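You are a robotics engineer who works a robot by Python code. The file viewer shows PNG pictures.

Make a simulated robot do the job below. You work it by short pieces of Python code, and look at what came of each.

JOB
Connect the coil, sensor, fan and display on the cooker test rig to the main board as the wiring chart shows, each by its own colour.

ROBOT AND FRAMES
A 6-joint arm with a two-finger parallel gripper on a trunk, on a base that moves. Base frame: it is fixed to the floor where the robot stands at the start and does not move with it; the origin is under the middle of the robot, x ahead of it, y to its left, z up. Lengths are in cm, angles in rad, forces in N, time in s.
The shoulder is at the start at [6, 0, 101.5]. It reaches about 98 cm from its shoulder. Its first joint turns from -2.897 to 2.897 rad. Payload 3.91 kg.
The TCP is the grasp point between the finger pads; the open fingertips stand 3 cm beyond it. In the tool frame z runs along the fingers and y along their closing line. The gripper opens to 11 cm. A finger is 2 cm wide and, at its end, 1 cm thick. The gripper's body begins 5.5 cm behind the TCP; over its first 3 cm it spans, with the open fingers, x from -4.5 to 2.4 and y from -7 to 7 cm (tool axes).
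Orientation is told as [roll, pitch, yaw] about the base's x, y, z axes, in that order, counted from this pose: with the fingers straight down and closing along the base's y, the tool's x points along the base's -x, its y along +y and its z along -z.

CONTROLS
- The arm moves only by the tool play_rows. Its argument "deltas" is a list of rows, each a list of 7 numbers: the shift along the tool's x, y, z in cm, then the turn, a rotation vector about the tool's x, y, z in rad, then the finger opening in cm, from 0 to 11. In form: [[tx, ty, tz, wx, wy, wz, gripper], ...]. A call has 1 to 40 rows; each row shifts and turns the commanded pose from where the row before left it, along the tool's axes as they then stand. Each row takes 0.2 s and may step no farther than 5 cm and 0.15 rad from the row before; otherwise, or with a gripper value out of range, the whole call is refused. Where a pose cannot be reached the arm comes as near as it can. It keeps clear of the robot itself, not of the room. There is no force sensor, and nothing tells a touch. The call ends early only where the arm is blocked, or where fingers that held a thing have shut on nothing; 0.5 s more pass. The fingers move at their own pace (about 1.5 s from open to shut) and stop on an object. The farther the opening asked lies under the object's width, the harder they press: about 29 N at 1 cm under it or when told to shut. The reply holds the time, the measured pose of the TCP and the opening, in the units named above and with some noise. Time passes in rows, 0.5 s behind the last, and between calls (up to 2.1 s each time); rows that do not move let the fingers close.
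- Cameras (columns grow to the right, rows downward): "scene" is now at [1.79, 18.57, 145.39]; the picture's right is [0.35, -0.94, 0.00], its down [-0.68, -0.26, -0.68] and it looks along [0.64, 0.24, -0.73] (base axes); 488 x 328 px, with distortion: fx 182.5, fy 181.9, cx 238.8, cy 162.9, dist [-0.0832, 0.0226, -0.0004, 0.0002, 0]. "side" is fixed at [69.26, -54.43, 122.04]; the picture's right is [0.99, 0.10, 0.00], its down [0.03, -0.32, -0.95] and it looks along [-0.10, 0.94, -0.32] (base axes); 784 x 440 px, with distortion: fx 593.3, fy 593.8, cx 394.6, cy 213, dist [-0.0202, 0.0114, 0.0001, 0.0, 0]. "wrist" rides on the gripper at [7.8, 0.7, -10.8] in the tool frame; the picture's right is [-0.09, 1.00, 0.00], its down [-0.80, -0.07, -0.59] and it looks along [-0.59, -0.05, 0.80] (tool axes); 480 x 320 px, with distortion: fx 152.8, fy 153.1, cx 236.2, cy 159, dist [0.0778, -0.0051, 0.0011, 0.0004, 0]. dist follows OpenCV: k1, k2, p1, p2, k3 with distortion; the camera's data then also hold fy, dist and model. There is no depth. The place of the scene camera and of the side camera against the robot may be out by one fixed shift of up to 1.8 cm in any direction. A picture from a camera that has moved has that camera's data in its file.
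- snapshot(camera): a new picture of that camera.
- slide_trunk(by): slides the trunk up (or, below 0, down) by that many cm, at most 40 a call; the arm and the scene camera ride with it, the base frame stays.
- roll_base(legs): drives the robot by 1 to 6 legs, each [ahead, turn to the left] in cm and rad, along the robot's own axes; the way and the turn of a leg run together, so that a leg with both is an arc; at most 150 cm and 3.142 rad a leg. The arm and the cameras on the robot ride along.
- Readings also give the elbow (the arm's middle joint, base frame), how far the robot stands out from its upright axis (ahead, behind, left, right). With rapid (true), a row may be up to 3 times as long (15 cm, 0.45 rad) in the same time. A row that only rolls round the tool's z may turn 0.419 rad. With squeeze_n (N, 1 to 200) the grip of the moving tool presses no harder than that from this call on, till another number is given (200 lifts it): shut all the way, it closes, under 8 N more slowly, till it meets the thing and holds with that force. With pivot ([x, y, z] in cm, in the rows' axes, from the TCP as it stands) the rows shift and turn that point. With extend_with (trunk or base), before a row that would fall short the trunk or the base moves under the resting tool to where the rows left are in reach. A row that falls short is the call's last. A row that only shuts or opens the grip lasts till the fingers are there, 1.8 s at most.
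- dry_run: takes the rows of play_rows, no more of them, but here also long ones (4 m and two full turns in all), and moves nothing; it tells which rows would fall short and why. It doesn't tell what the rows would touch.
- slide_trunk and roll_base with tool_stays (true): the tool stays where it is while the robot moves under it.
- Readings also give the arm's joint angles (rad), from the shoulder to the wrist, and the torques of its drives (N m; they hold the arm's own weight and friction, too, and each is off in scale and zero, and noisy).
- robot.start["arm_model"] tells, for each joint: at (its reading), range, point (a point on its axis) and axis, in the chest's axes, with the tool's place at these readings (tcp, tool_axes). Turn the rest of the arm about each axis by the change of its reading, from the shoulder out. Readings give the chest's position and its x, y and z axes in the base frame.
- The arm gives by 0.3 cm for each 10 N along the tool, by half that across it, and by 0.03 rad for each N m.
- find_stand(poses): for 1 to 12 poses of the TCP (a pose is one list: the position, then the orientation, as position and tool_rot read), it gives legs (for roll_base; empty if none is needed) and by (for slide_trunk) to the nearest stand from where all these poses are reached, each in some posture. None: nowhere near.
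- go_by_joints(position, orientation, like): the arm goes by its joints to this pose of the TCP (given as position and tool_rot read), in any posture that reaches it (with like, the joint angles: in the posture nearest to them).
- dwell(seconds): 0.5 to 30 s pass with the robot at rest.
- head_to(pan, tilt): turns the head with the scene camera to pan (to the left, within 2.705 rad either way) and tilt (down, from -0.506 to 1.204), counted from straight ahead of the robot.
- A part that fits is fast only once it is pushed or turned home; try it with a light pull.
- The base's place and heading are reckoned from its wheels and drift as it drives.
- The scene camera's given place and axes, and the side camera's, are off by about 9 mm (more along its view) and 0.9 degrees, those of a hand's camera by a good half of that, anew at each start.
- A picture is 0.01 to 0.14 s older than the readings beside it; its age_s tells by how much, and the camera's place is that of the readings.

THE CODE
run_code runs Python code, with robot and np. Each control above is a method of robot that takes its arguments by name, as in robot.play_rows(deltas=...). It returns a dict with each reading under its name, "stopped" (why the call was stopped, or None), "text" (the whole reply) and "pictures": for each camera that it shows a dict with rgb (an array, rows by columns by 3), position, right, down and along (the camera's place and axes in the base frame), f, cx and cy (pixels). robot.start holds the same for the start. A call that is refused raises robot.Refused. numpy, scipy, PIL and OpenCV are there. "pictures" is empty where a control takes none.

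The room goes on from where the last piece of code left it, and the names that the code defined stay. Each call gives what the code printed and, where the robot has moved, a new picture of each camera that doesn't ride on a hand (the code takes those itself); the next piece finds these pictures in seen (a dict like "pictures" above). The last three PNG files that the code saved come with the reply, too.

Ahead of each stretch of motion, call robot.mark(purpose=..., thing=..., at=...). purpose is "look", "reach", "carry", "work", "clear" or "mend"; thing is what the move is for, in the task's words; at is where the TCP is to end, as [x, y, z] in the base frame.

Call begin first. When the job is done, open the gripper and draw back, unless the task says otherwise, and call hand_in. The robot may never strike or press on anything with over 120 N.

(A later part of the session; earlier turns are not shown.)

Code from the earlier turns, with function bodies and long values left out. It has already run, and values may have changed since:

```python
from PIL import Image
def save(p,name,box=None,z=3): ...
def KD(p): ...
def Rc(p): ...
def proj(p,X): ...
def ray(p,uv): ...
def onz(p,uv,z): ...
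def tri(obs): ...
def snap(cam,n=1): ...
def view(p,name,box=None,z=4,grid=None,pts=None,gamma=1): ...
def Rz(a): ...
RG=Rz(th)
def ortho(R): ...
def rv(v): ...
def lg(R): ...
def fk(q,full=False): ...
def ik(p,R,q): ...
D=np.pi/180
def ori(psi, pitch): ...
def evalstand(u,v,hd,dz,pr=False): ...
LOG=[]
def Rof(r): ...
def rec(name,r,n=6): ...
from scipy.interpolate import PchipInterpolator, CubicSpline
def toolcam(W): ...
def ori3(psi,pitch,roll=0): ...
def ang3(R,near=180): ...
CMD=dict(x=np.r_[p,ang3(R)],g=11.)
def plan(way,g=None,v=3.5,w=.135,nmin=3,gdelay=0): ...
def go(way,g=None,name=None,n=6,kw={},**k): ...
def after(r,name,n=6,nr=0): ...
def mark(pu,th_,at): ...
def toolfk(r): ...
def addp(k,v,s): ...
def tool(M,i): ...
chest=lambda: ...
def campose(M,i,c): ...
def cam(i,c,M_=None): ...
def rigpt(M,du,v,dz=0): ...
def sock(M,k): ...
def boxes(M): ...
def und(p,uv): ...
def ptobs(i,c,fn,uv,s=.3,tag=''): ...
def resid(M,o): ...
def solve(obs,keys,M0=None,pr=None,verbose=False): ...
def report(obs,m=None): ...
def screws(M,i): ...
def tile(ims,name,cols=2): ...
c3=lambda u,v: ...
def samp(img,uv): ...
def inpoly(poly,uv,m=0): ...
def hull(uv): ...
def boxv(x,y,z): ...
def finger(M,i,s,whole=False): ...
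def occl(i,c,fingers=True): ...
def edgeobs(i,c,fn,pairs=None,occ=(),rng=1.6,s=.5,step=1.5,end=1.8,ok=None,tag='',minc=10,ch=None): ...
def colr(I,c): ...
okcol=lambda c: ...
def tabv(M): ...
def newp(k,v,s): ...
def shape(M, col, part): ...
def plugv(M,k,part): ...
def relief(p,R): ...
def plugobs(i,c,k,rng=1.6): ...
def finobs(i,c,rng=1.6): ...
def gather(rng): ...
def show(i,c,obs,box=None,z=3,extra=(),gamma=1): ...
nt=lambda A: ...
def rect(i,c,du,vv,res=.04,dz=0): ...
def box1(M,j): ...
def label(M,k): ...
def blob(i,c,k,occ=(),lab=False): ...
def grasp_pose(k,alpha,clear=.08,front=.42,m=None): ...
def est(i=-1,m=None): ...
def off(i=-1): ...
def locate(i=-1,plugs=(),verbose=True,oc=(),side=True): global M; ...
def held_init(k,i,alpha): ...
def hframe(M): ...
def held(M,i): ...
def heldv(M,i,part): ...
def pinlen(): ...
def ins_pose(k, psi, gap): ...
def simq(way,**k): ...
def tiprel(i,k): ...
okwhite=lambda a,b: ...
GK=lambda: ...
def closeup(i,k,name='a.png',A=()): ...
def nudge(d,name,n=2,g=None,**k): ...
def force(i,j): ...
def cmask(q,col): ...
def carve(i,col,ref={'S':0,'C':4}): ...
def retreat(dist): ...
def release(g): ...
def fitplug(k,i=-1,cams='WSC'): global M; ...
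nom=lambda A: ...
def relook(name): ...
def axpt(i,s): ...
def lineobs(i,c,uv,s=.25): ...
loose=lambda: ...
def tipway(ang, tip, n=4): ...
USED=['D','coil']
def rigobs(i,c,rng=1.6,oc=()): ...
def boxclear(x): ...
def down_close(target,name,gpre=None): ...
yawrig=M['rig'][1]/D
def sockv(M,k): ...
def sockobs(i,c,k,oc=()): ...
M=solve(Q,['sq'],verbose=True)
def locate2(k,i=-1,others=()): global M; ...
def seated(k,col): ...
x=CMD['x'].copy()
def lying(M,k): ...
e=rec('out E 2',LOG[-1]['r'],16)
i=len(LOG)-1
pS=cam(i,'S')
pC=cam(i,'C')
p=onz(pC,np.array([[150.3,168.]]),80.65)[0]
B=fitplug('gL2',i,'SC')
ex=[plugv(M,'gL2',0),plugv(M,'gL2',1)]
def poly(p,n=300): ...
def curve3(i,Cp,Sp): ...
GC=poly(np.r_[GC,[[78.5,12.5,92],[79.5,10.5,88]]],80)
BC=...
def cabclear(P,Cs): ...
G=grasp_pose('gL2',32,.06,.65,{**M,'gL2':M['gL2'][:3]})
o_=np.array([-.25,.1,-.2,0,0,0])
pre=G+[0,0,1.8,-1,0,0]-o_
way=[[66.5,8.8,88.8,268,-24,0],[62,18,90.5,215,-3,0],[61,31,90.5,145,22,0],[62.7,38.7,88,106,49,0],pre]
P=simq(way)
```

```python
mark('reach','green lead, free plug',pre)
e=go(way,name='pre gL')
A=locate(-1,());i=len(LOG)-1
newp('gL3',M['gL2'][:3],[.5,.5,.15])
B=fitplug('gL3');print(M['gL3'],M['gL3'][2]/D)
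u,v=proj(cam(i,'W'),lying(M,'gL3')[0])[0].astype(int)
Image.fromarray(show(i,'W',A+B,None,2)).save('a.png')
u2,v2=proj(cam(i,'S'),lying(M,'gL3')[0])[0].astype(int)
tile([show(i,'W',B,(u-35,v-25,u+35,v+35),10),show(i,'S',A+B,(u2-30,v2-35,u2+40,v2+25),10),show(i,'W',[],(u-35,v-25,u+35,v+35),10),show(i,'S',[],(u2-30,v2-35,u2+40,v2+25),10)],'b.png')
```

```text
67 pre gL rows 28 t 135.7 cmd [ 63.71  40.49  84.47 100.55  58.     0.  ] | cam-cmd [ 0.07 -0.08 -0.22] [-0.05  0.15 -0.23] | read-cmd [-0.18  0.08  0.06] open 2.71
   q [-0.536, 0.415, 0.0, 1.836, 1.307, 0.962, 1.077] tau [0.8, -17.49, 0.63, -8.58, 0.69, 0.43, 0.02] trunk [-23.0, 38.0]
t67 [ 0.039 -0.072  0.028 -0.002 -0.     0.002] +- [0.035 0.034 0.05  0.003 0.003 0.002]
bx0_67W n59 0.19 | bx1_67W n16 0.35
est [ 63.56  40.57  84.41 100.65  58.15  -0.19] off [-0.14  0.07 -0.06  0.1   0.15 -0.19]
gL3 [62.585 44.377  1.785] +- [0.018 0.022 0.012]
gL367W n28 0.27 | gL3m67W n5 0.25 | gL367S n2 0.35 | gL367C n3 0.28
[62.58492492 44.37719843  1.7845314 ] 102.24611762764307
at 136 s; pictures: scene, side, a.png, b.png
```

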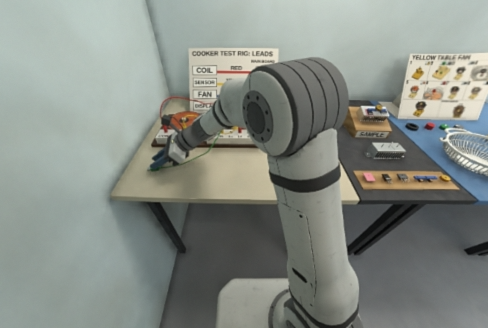

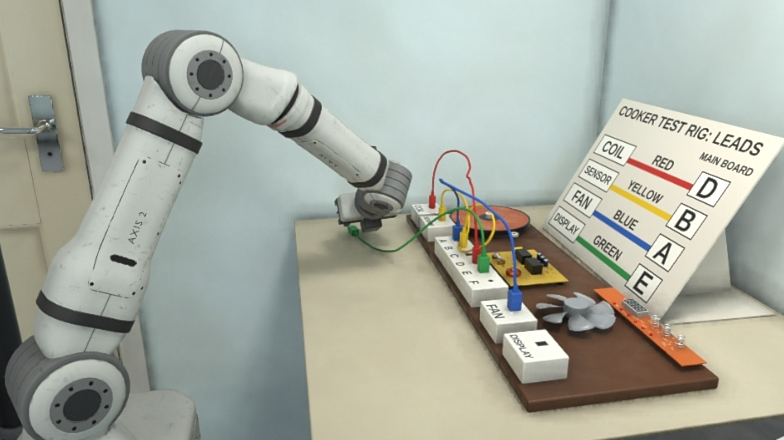

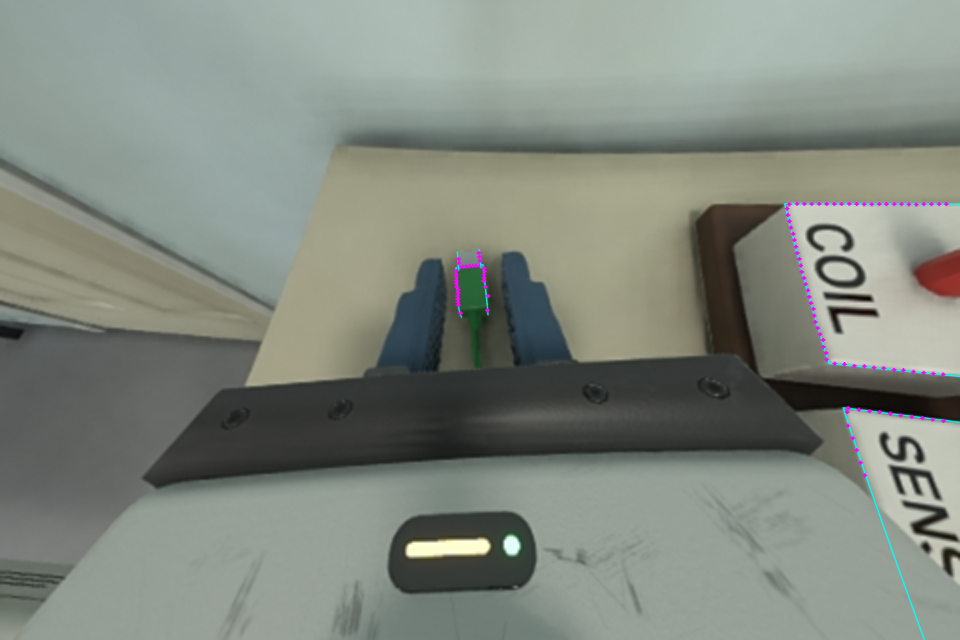

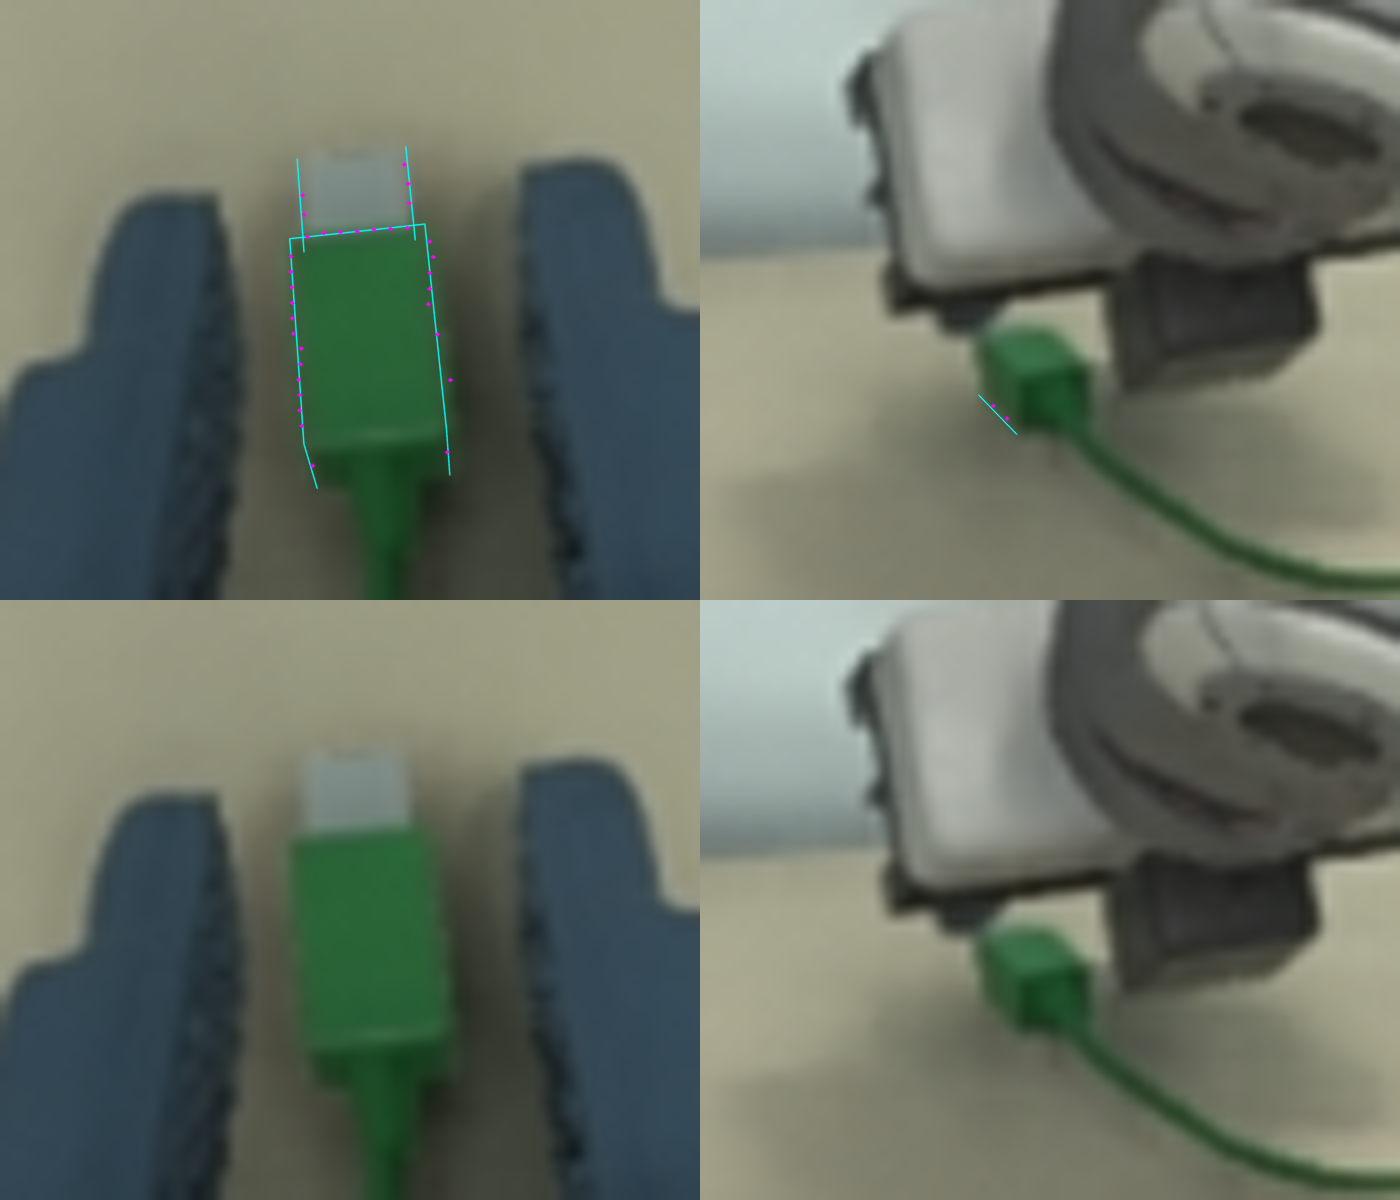

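```python
G=grasp_pose('gL3',32,.06,.65);d=G-est();d[4:]=0;d[2]-=.04;print(d)
mark('reach','green lead, free plug',CMD['x']+d)
e=down_close(CMD['x']+d,'grip gL',2.7)
A=locate(-1,());i=len(LOG)-1
held_init('gL3',i,32)
u,v=proj(cam(i,'W'),lying(M,'gL3')[0])[0].astype(int);u2,v2=proj(cam(i,'S'),lying(M,'gL3')[0])[0].astype(int)
ex=[heldv(M,i,0),heldv(M,i,1)]
tile([show(i,'W',A,(u-35,v-30,u+35,v+30),10,ex),show(i,'S',A,(u2-30,v2-35,u2+40,v2+25),10,ex),show(i,'W',[],(u-35,v-30,u+35,v+30),10),show(i,'S',[],(u2-30,v2-35,u2+40,v2+25),10)],'a.png')
view(cam(i,'S'),'b.png',(320,135,570,335),5)
```

```text
[-0.18746877  0.17107639 -1.98158616  1.59480341  0.          0.        ]
68 grip gL rows 5 t 137.3 cmd [ 63.52  40.67  82.49 102.14  58.     0.  ] | cam-cmd [-0.1  -0.08 -0.28] [-0.17  0.24 -0.32] | read-cmd [-0.28  0.24 -0.06] open 1.5
   q [-0.539, 0.449, 0.0, 1.845, 1.326, 0.967, 1.021] tau [0.24, -17.28, 0.16, -8.12, 0.58, 0.3, 0.05] trunk [-23.0, 38.0]
t68 [-0.07  -0.019 -0.018  0.     0.     0.   ] +- [0.057 0.057 0.057 0.003 0.003 0.003]
bx0_68W n35 0.23
est [ 63.2   40.82  82.37 101.93  58.32  -0.19] off [-0.32  0.16 -0.12 -0.22  0.32 -0.19]
h [0.404 0.    3.985 0.559 0.   ]
at 137 s; pictures: scene, side, a.png, b.png
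```

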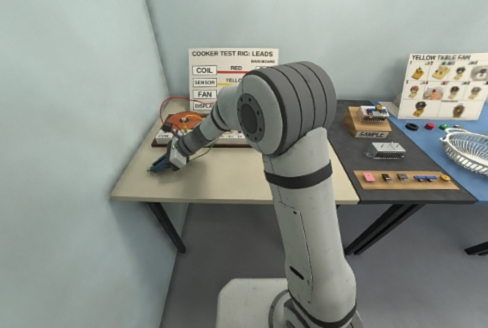

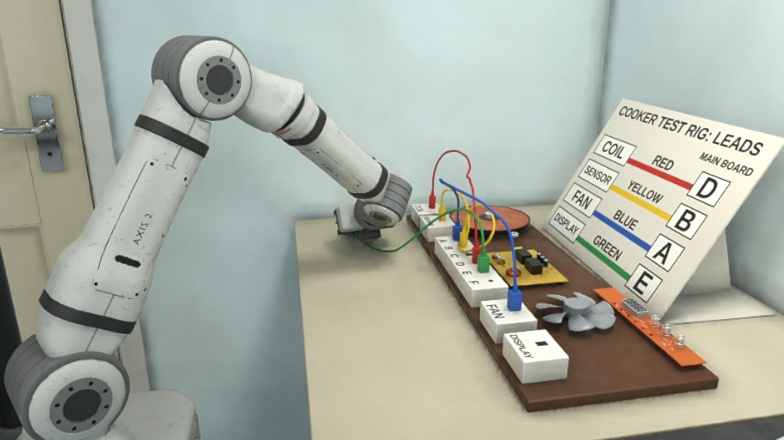

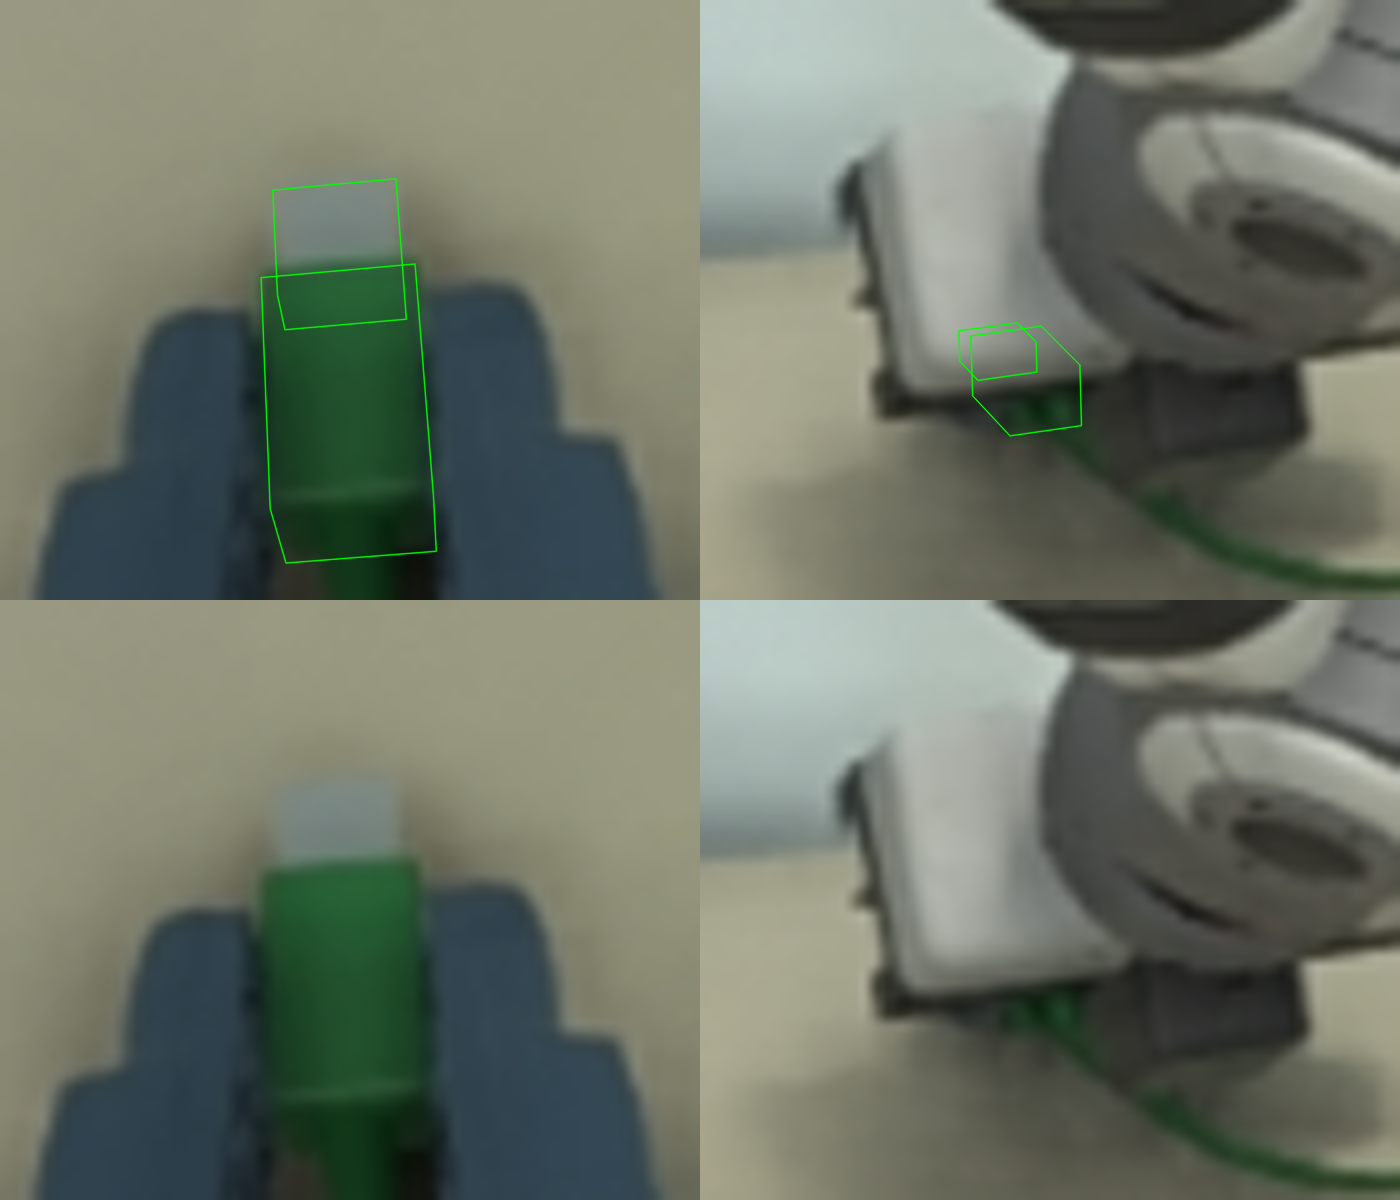

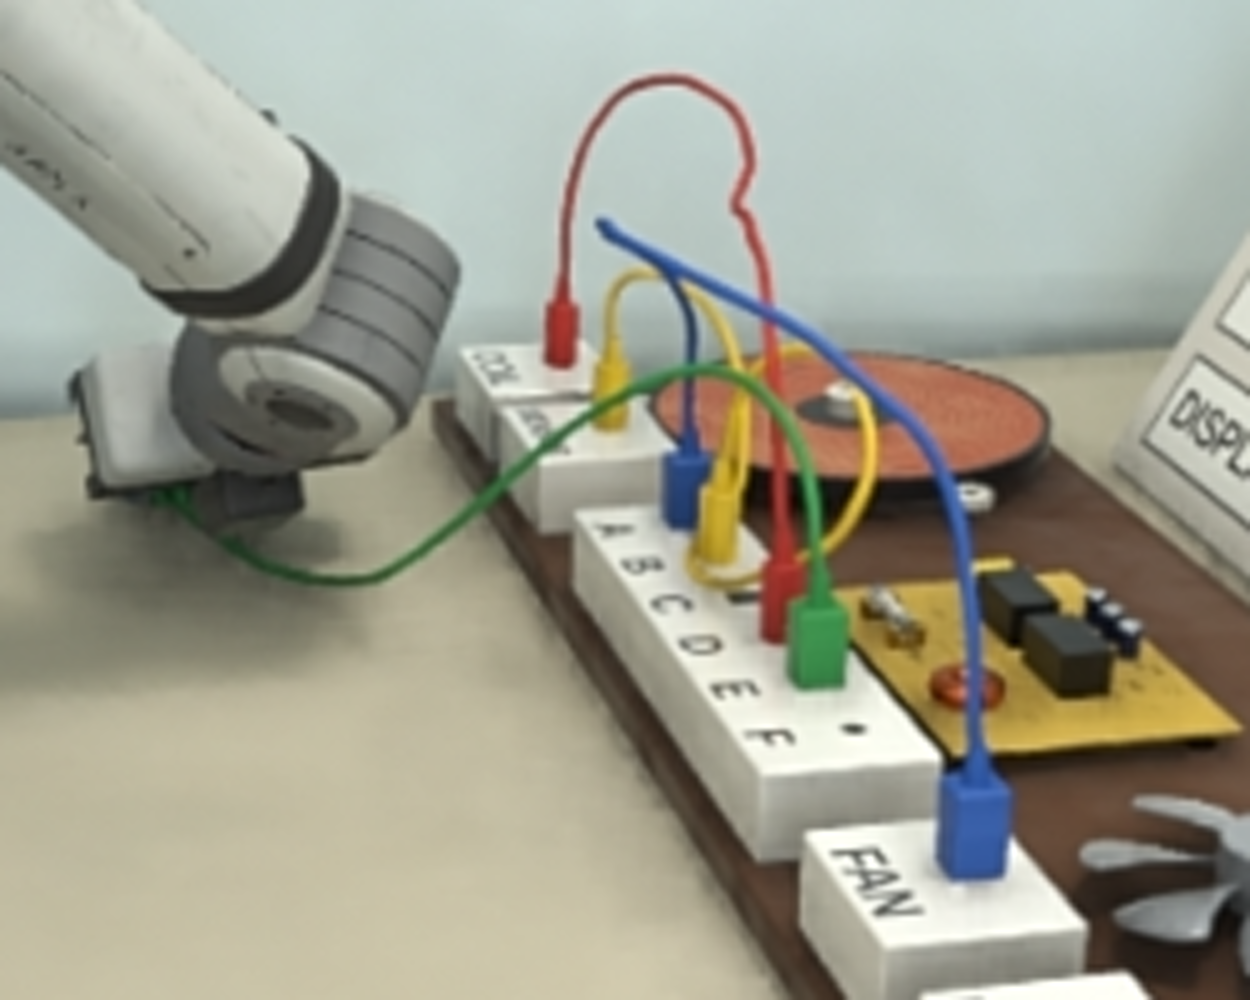

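```python
o_=np.array([-.26,.0,-.2,0,0,0])
T=ins_pose('disp',270+yawrig,.7)-o_;print(T)
x=CMD['x']
way=[[63.3,39.7,86.5,104,53,0],[60.5,30,92,135,30,0],[59,12,93.5,180,8,0],[63.5,-5,93.5,228,-12,0],[73,-12.3,93,260,-27,0],T+[-.7,0,1.2,-.5,.3,0],T]
P=simq(way);cabclear(P,[BC])
h,Rh=hframe(M)
print([round(np.linalg.norm(p[:3]+ori3(*p[3:])@(h-3.5*Rh[:,0])-sock(M,'E')-[0,0,3.5]),1) for p in P])
```

```text
[ 80.08364226 -13.08781271  90.30247203 270.68041246 -32.           0.        ]
rows 28 margin 0.45 min|q6| 0.97 max dq 0.23 max v 44.0 max u 86.3 min z 81.38 min z over rig 87.23 end q [ 0.37  0.53  0.    1.29  0.52  1.55 -2.  ]
[ 63.5  40.5  83.9 102.4  56.6]  | [16.6 10.4 13.4  5.4 12.9] arm 10.4 [67. 24. 95.]
[ 63.3  39.7  86.5 104.   52.9]  | [16.2 10.4 12.9  5.7 13.8] arm 11.1 [67. 24. 99.]
[ 62.7  37.9  88.6 109.2  47.3]  | [15.8 10.5 12.1  7.8 15. ] arm 12.5 [ 68.  24. 102.]
[ 62.1  36.1  89.8 115.3  42.6]  | [15.6 10.8 11.5  9.2 16. ] arm 13.9 [ 68.  24. 105.]
[ 61.5  34.2  90.7 121.7  38.3]  | [15.4 11.3 11.1 10.3 16.9] arm 15.2 [ 68.  23. 107.]
[ 60.9  32.2  91.5 128.2  34.2]  | [15.3 11.9 11.  11.  17.7] arm 16.4 [ 68.  23. 108.]
[ 60.5  30.1  92.  134.8  30.1]  | [15.1 12.4 10.9 11.5 18.1] arm 17.5 [ 68.  23. 110.]
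[ 60.2  27.6  92.4 141.4  26.3]  | [14.7 12.7 10.8 11.7 18.2] arm 18.3 [ 67.  22. 111.]
[ 59.8  25.   92.7 148.2  22.7]  | [14.4 12.7 10.7 11.8 18.2] arm 19.0 [ 67.  21. 112.]
[ 59.6  22.1  93.  155.2  19.3]  | [14.2 12.6 10.5 12.  18.3] arm 19.7 [ 66.  19. 112.]
[ 59.3  19.2  93.2 162.1  16. ]  | [13.9 12.5 10.4 12.2 18.3] arm 20.4 [ 65.  17. 113.]
[ 59.1  16.3  93.4 169.1  12.9]  | [13.9 12.5 10.4 12.6 18.6] arm 21.1 [ 64.  15. 113.]
[ 59.   13.5  93.5 176.2   9.7]  | [14.1 12.8 10.7 13.3 19.1] arm 22.0 [ 62.  13. 114.]
[ 59.   10.8  93.5 183.2   6.6]  | [14.6 13.3 11.3 14.1 19.8] arm 22.9 [ 61.  11. 114.]
[ 59.3   8.1  93.5 190.3   3.5]  | [14.9 13.8 11.8 14.8 20.4] arm 23.7 [ 61.   8. 114.]
[ 59.8   5.4  93.5 197.4   0.6]  | [14.9 13.9 12.1 15.2 20.9] arm 24.4 [ 60.   5. 114.]
[ 60.4   2.7  93.5 204.6  -2.3]  | [14.8 13.9 12.4 15.6 21.2] arm 25.1 [ 60.   2. 114.]
[ 61.2   0.1  93.5 211.7  -5.2]  | [14.6 13.7 12.7 16.  21.5] arm 25.7 [ 60.  -1. 114.]
[ 62.2  -2.3  93.5 218.8  -8.1]  | [14.3 13.5 12.9 16.2 21.7] arm 26.3 [ 60.  -4. 114.]
[ 63.2  -4.4  93.5 225.9 -11.1]  | [13.3 13.4 13.2 16.5 21.7] arm 26.7 [ 60.  -7. 114.]
[ 64.4  -6.3  93.5 233.  -14.2]  | [12.5 13.4 13.2 16.7 21.8] arm 27.0 [ 61. -10. 113.]
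[ 66.   -8.2  93.4 239.9 -17.5]  | [11.5 13.3 13.2 16.9 21.7] arm 27.3 [ 63. -14. 113.]
[ 68.   -9.9  93.3 246.9 -20.8]  | [10.5 13.2 13.  17.1 21.5] arm 27.5 [ 65. -17. 113.]
[ 70.5 -11.4  93.2 253.9 -24.1]  | [ 9.7 13.3 12.9 17.3 21.3] arm 27.7 [ 68. -19. 112.]
[ 73.4 -12.4  93.  260.8 -27.4]  | [ 8.9 13.3 12.6 17.4 20.9] arm 27.7 [ 72. -22. 111.]
[ 76.8 -12.9  92.4 266.8 -30.1]  | [ 8.4 13.2 12.3 17.4 20.5] arm 27.3 [ 76. -23. 110.]
[ 79.4 -13.1  91.5 270.2 -31.7]  | [ 8.4 13.  12.1 17.2 20.4] arm 26.5 [ 79. -24. 109.]
[ 80.1 -13.1  90.3 270.7 -32. ]  | [ 8.4 12.7 11.6 16.6 20.1] arm 25.8 [ 80. -24. 108.]
[np.float64(34.6), np.float64(33.6), np.float64(32.0), np.float64(30.7), np.float64(29.4), np.float64(28.1), np.float64(26.7), np.float64(25.2), np.float64(23.7), np.float64(22.4), np.float64(21.3), np.float64(20.5), np.float64(19.9), np.float64(19.7), np.float64(19.5), np.float64(19.5), np.float64(19.6), np.float64(20.0), np.float64(20.5), np.float64(21.0), np.float64(21.5), np.float64(21.9), np.float64(22.2), np.float64(22.4), np.float64(22.4), np.float64(22.1), np.float64(22.0), np.float64(21.9)]
at 137 s; pictures: none, as the robot has not moved
```

```python
pC=cam(68,'C')
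view(pC,'a.png',(330,40,488,200),6,10)
print(onz(pC,np.array([[358,138.],[390,138],[347,121],[355,172],[398,116]]),80).round(1))
pW=cam(56,'W');print(onz(pW,np.array([[109,12.],[35,16],[200,52]]),80).round(1))
Xc=(T[:3]-[0,0,2.7])+boxv((6.8,10.2),(-.8,2.3),(-14,-10.6))@ori3(*T[3:]).T;print(Xc.min(0),Xc.max(0))
```

```text
[[ 83.7 -37.1  80. ]
 [ 84.4 -52.3  80. ]
 [ 97.5 -37.9  80. ]
 [ 63.4 -26.9  80. ]
 [104.4 -68.6  80. ]]
[[ 84.  -34.6  80. ]
 [ 96.3 -34.3  80. ]
 [ 67.8 -23.3  80. ]]
[ 77.91898972 -29.18295279  91.18660535] [ 81.0744073  -24.46138113  95.87169438]
at 137 s; pictures: a.png
```

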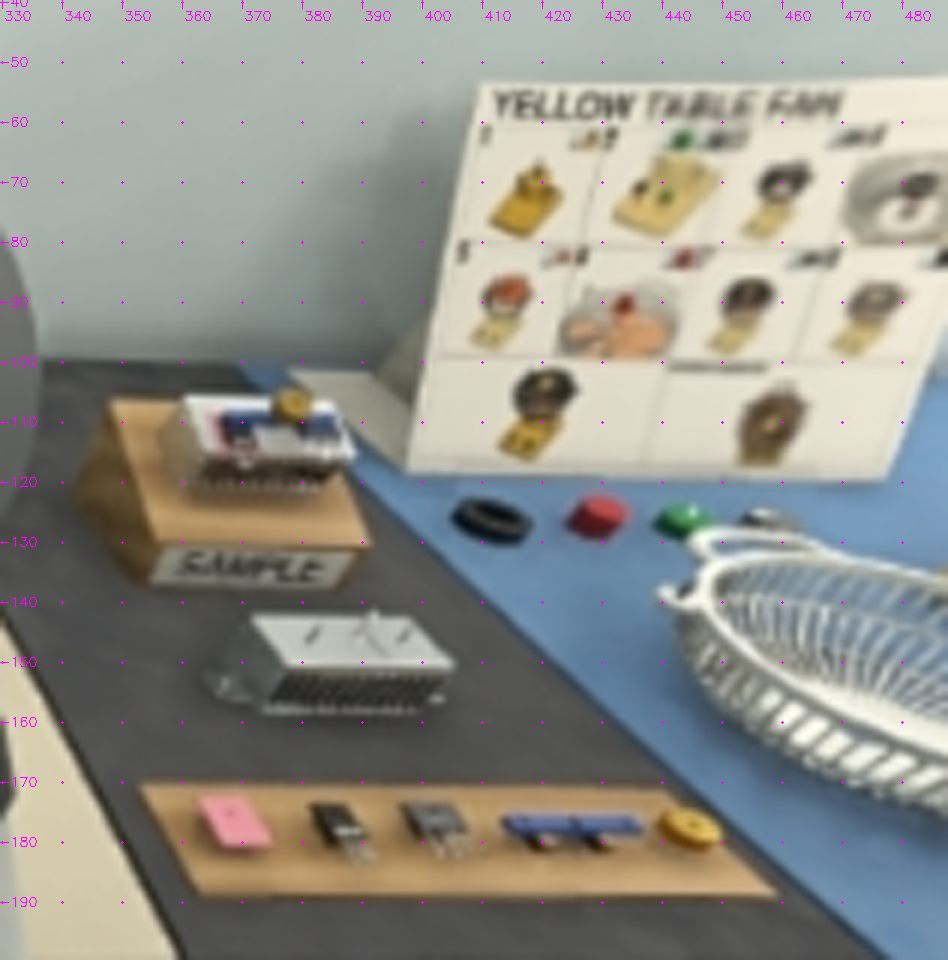

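```python
mark('carry','green lead plug to the DISPLAY socket',T)
e=go(way,name='over disp');j0=len(LOG)-1
USED.append('disp') if isinstance(USED,list) else USED.add('disp')
relook('over disp 2');A=locate2('disp',-1);i=len(LOG)-1
closeup(i,'disp','a.png',A)
tile([view(cam(i,'S'),None,(370,135,610,395),3),view(cam(i,'C'),None,(150,50,330,200),4)],'b.png')
u,v=proj(cam(i,'W'),held(M,i)[0])[0].astype(int);u2,v2=proj(cam(i,'S'),held(M,i)[0])[0].astype(int)
ex=[heldv(M,i,0),heldv(M,i,1)]
tile([show(i,'W',A,(u-35,v-25,u+35,v+35),10,ex,gamma=.8),show(i,'S',A,(u2-35,v2-35,u2+35,v2+25),10,ex,gamma=.8),show(i,'W',[],(u-35,v-25,u+35,v+35),10,gamma=.8),show(68,'W',[],(u-35,v-25,u+35,v+35),10,gamma=.8)],'c.png')
```

```text
69 over disp rows 28 t 143.4 cmd [ 80.08 -13.09  90.3  270.68 -32.     0.  ] | cam-cmd [ 0.08 -0.09  0.01] [ 0.   -0.26  0.22] | read-cmd [ 0.02 -0.    0.02] open 1.5
   q [0.372, 0.527, 0.0, 1.295, 0.524, 1.541, -2.011] tau [-0.3, -20.63, 0.3, -9.4, 0.47, 0.34, 0.03] trunk [-23.0, 38.0]
t70 [ 0.077  0.028  0.033 -0.002  0.002 -0.   ] +- [0.019 0.037 0.033 0.003 0.003 0.003]
bx4_70W n48 0.43 | fin70S n2 1.08 | fin70S n7 0.38 | sqdisp70W n23 0.11
off [-0.03  0.02 -0.05 -0.1  -0.14  0.11] (array([0.24267869, 0.03370452, 0.85361547]), array([ 0.0018599 ,  0.00244309, -0.99999529]))
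at 144 s; pictures: scene, side, a.png, b.png, c.png
```

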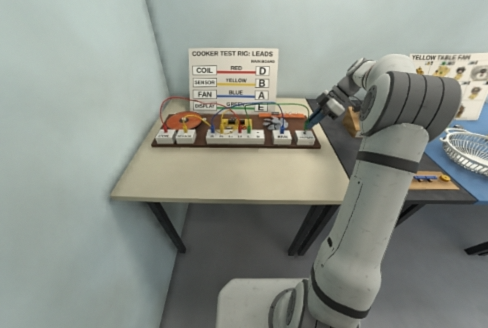

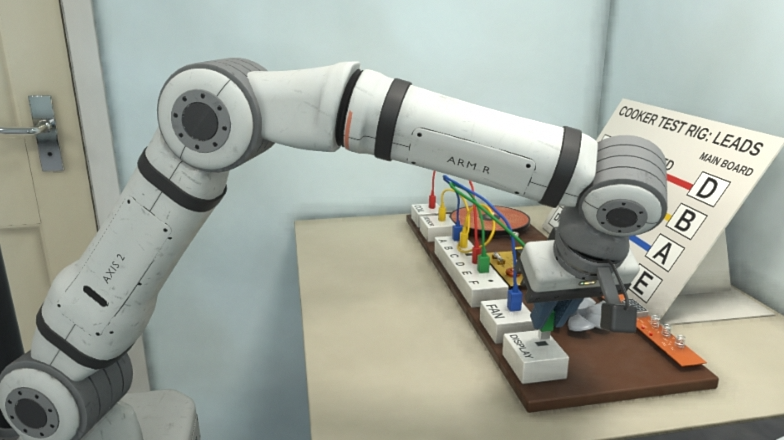

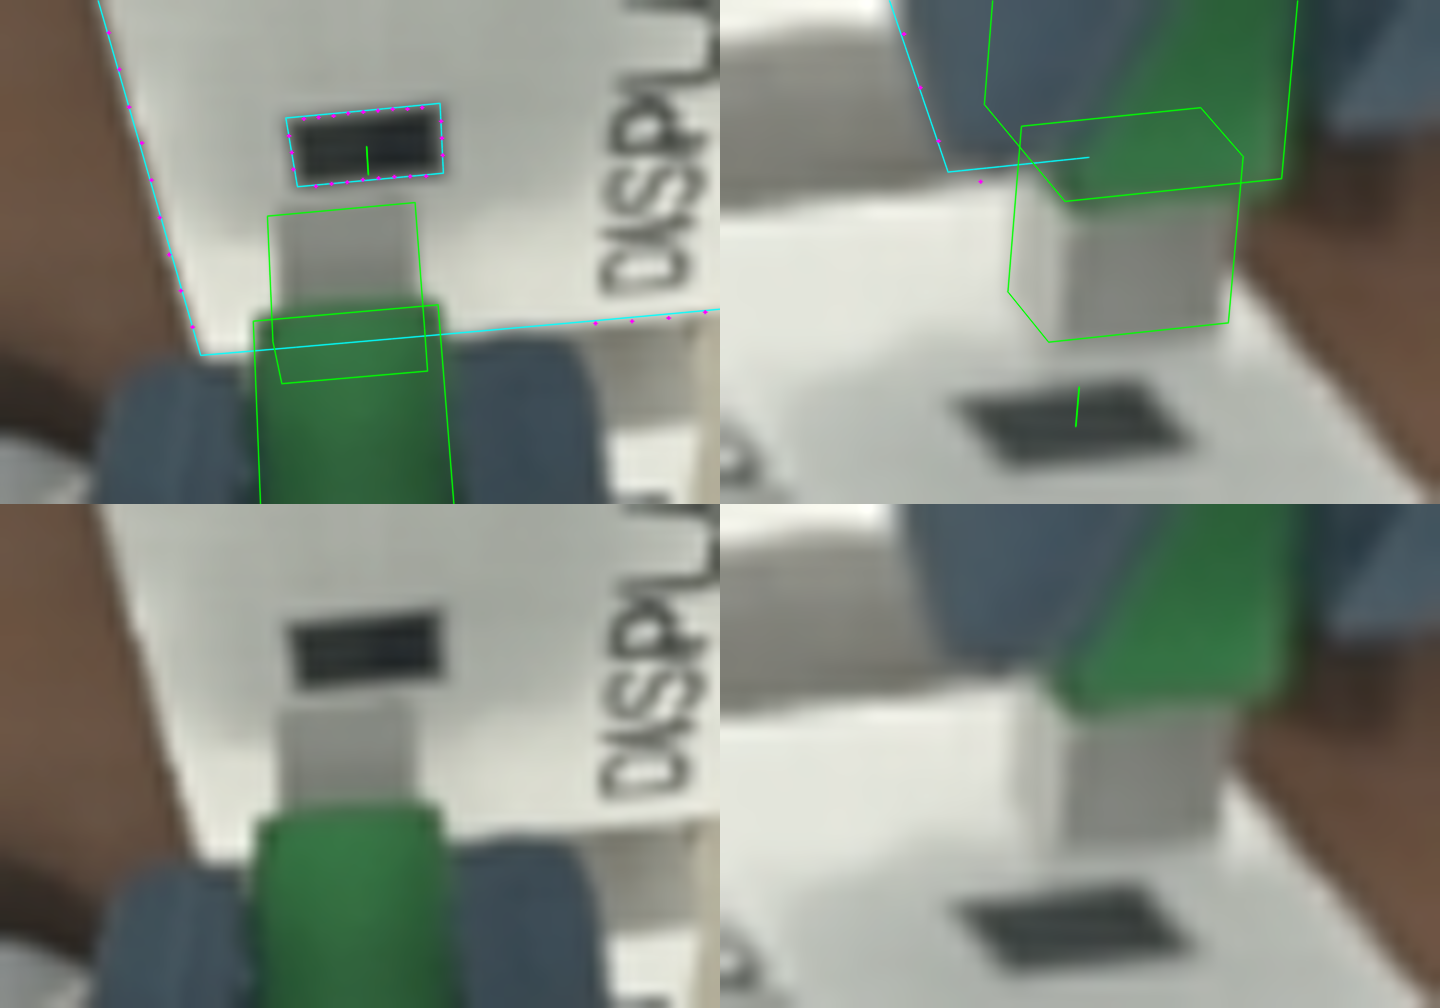

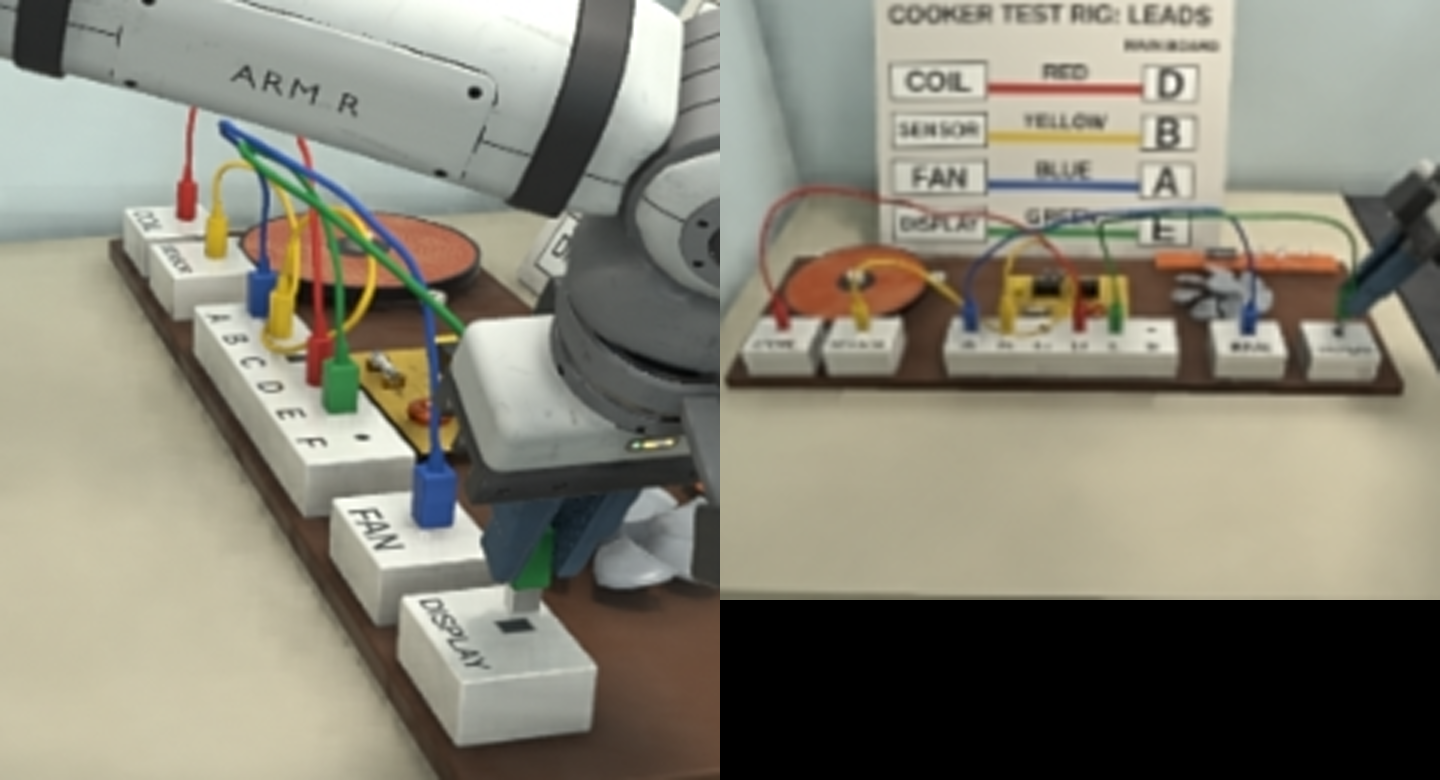

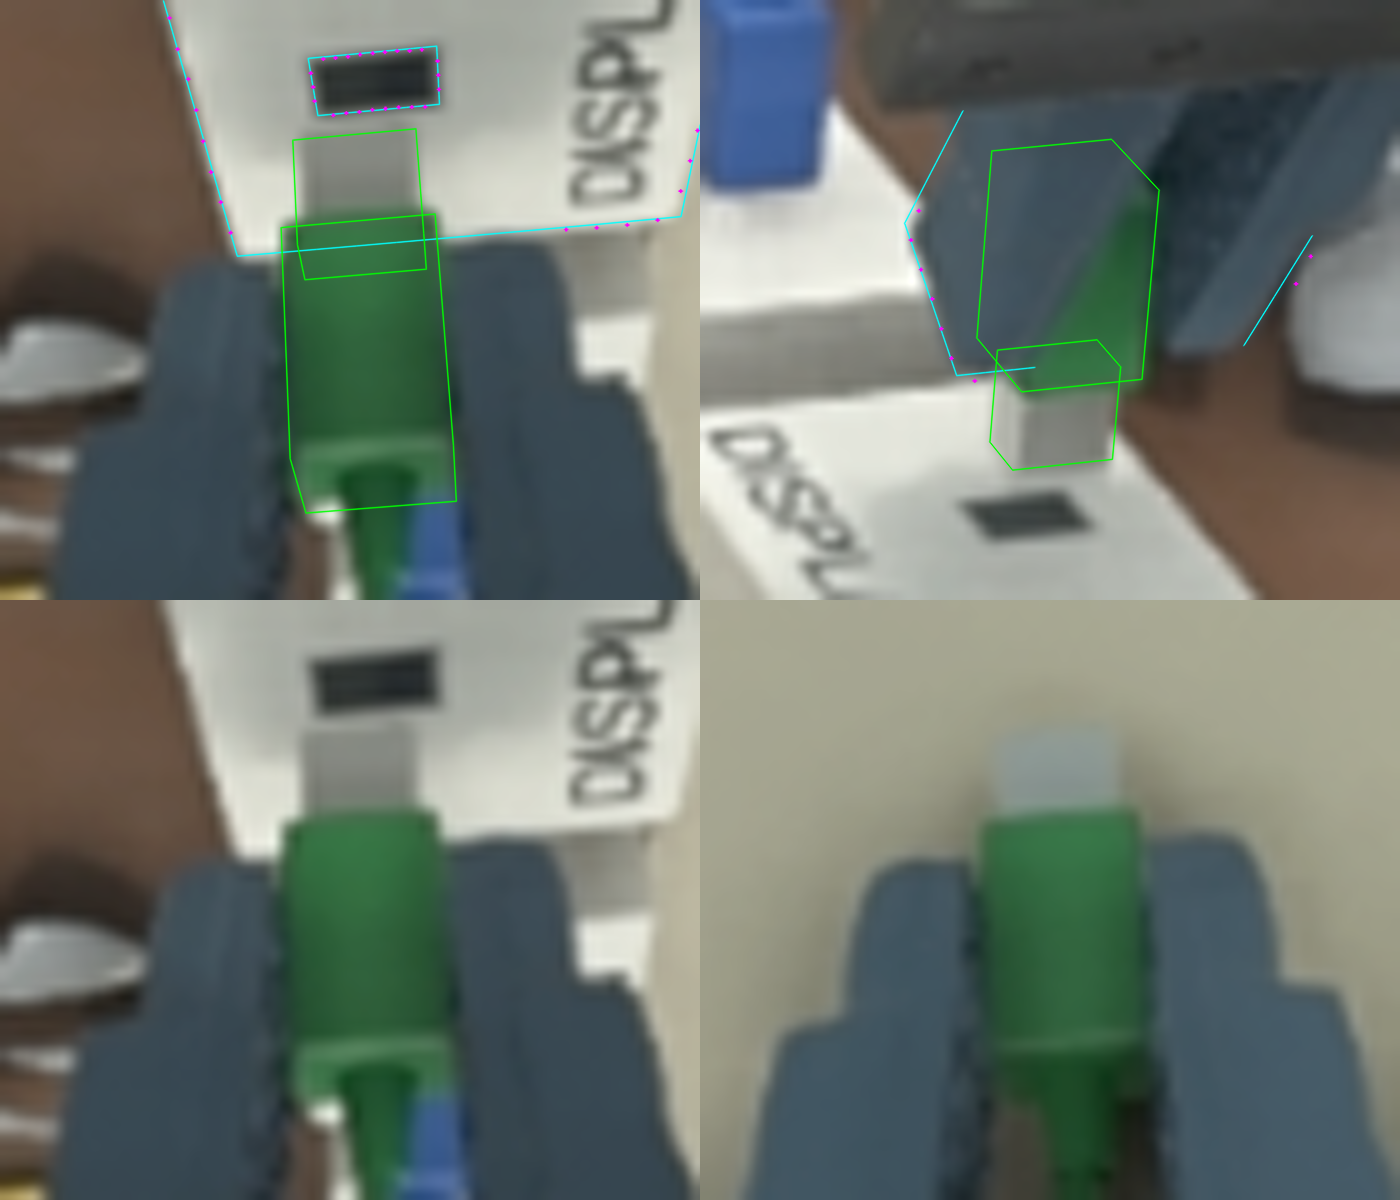

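```python
h,Rh=hframe(M);M['h'][:3]=h+.08*Rh[:,0]
x=CMD['x'].copy()
e=go([x+[-.14,-.03,-.5,0,0,0]],v=.35,name='mouth disp',nmin=2);j0=len(LOG)-1
relook('mouth disp 2');A=locate2('disp',-1);i=len(LOG)-1
closeup(i,'disp','a.png',A)
```

```text
71 mouth disp rows 3 t 144.4 cmd [ 79.94 -13.12  89.8  270.68 -32.     0.  ] | cam-cmd [-0.02 -0.01 -0.1 ] [-0.03 -0.2   0.25] | read-cmd [-0.16 -0.02 -0.01] open 1.5
   q [0.374, 0.522, 0.0, 1.314, 0.524, 1.527, -2.019] tau [0.45, -20.4, 0.24, -8.92, 0.5, 0.3, 0.03] trunk [-23.0, 38.0]
t72 [ 0.049  0.069 -0.015 -0.002  0.002  0.   ] +- [0.02  0.038 0.033 0.003 0.003 0.003]
bx2_72W n3 0.37 | bx4_72W n45 0.45 | fin72S n9 0.33 | sqdisp72W n11 0.22
off [-0.13  0.05 -0.01 -0.18 -0.04  0.24] (array([0.01258176, 0.02059935, 0.31349537]), array([ 0.00421206,  0.0007908 , -0.99999082]))
at 144 s; pictures: scene, side, a.png
```

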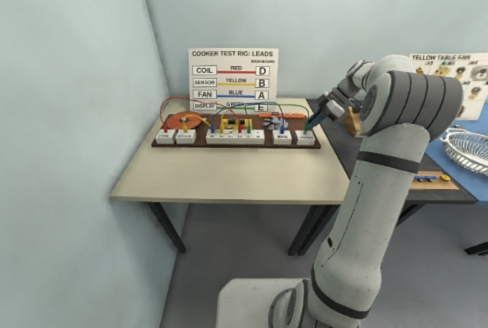

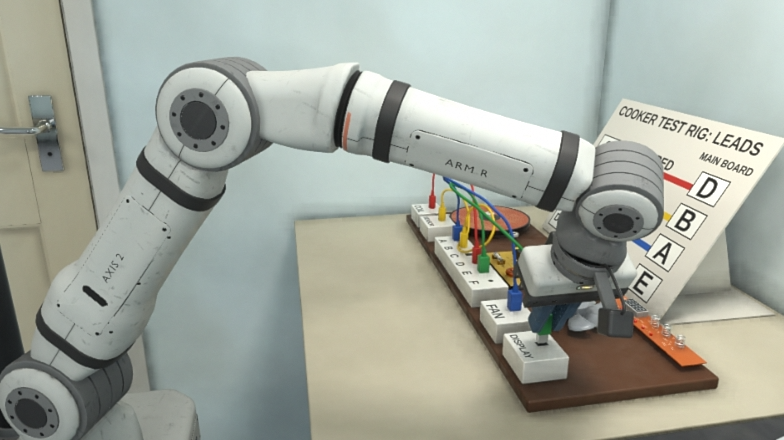

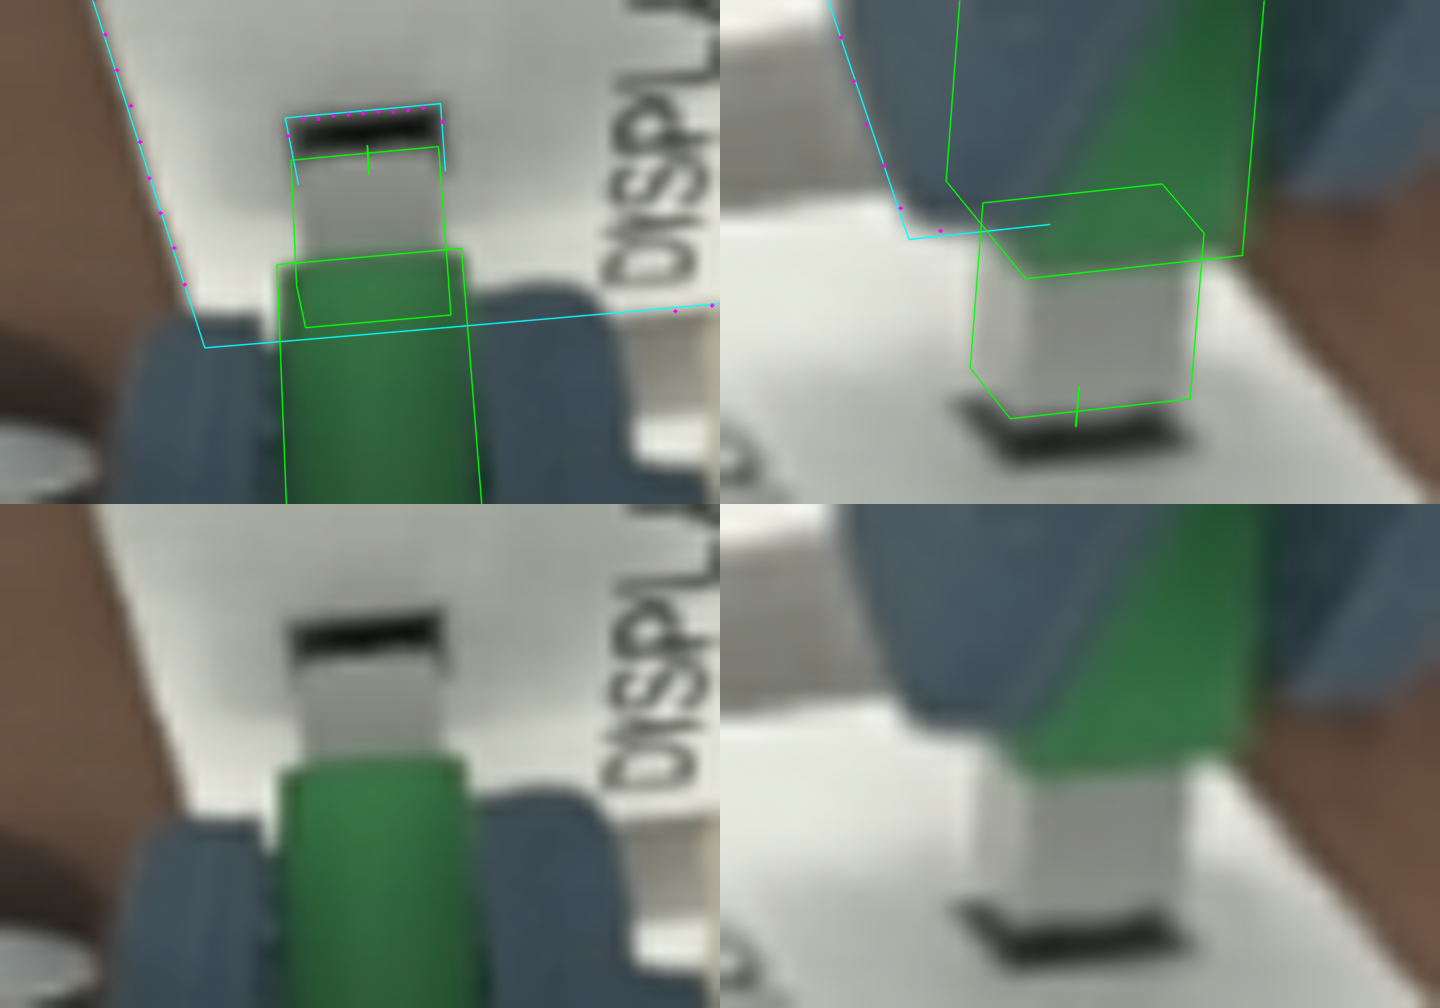

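```python
x=CMD['x'].copy()
mark('work','green lead plug into the DISPLAY socket',x+[0,0,-1.6,0,0,0])
e=go([x+[0,0,-.85,0,0,0]],v=.35,name='start disp')
A=locate2('disp',-1);i=len(LOG)-1;print('F',force(i,j0))
closeup(i,'disp','a.png',A)
```

```text
73 start disp rows 5 t 145.8 cmd [ 79.94 -13.12  88.95 270.68 -32.     0.  ] | cam-cmd [ 0.01 -0.04  0.06] [-0.1  -0.41  0.32] | read-cmd [0.02 0.03 0.06] open 1.5
   q [0.374, 0.527, 0.0, 1.33, 0.525, 1.511, -2.03] tau [0.04, -18.46, 0.11, -8.16, 0.09, 0.15, 0.02] trunk [-23.0, 38.0]
t73 [0.045 0.045 0.159 0.    0.    0.001] +- [0.022 0.041 0.037 0.003 0.003 0.003]
bx2_73W n3 0.31 | bx4_73W n39 0.21 | fin73S n11 0.38
off [-0.15  0.04  0.15 -0.09 -0.27  0.25] (array([-0.00367244,  0.02970241, -0.37648235]), array([ 0.00424956,  0.00467353, -0.99998005]))
F [-0.  -0.3  3.4]
at 146 s; pictures: scene, side, a.png
```

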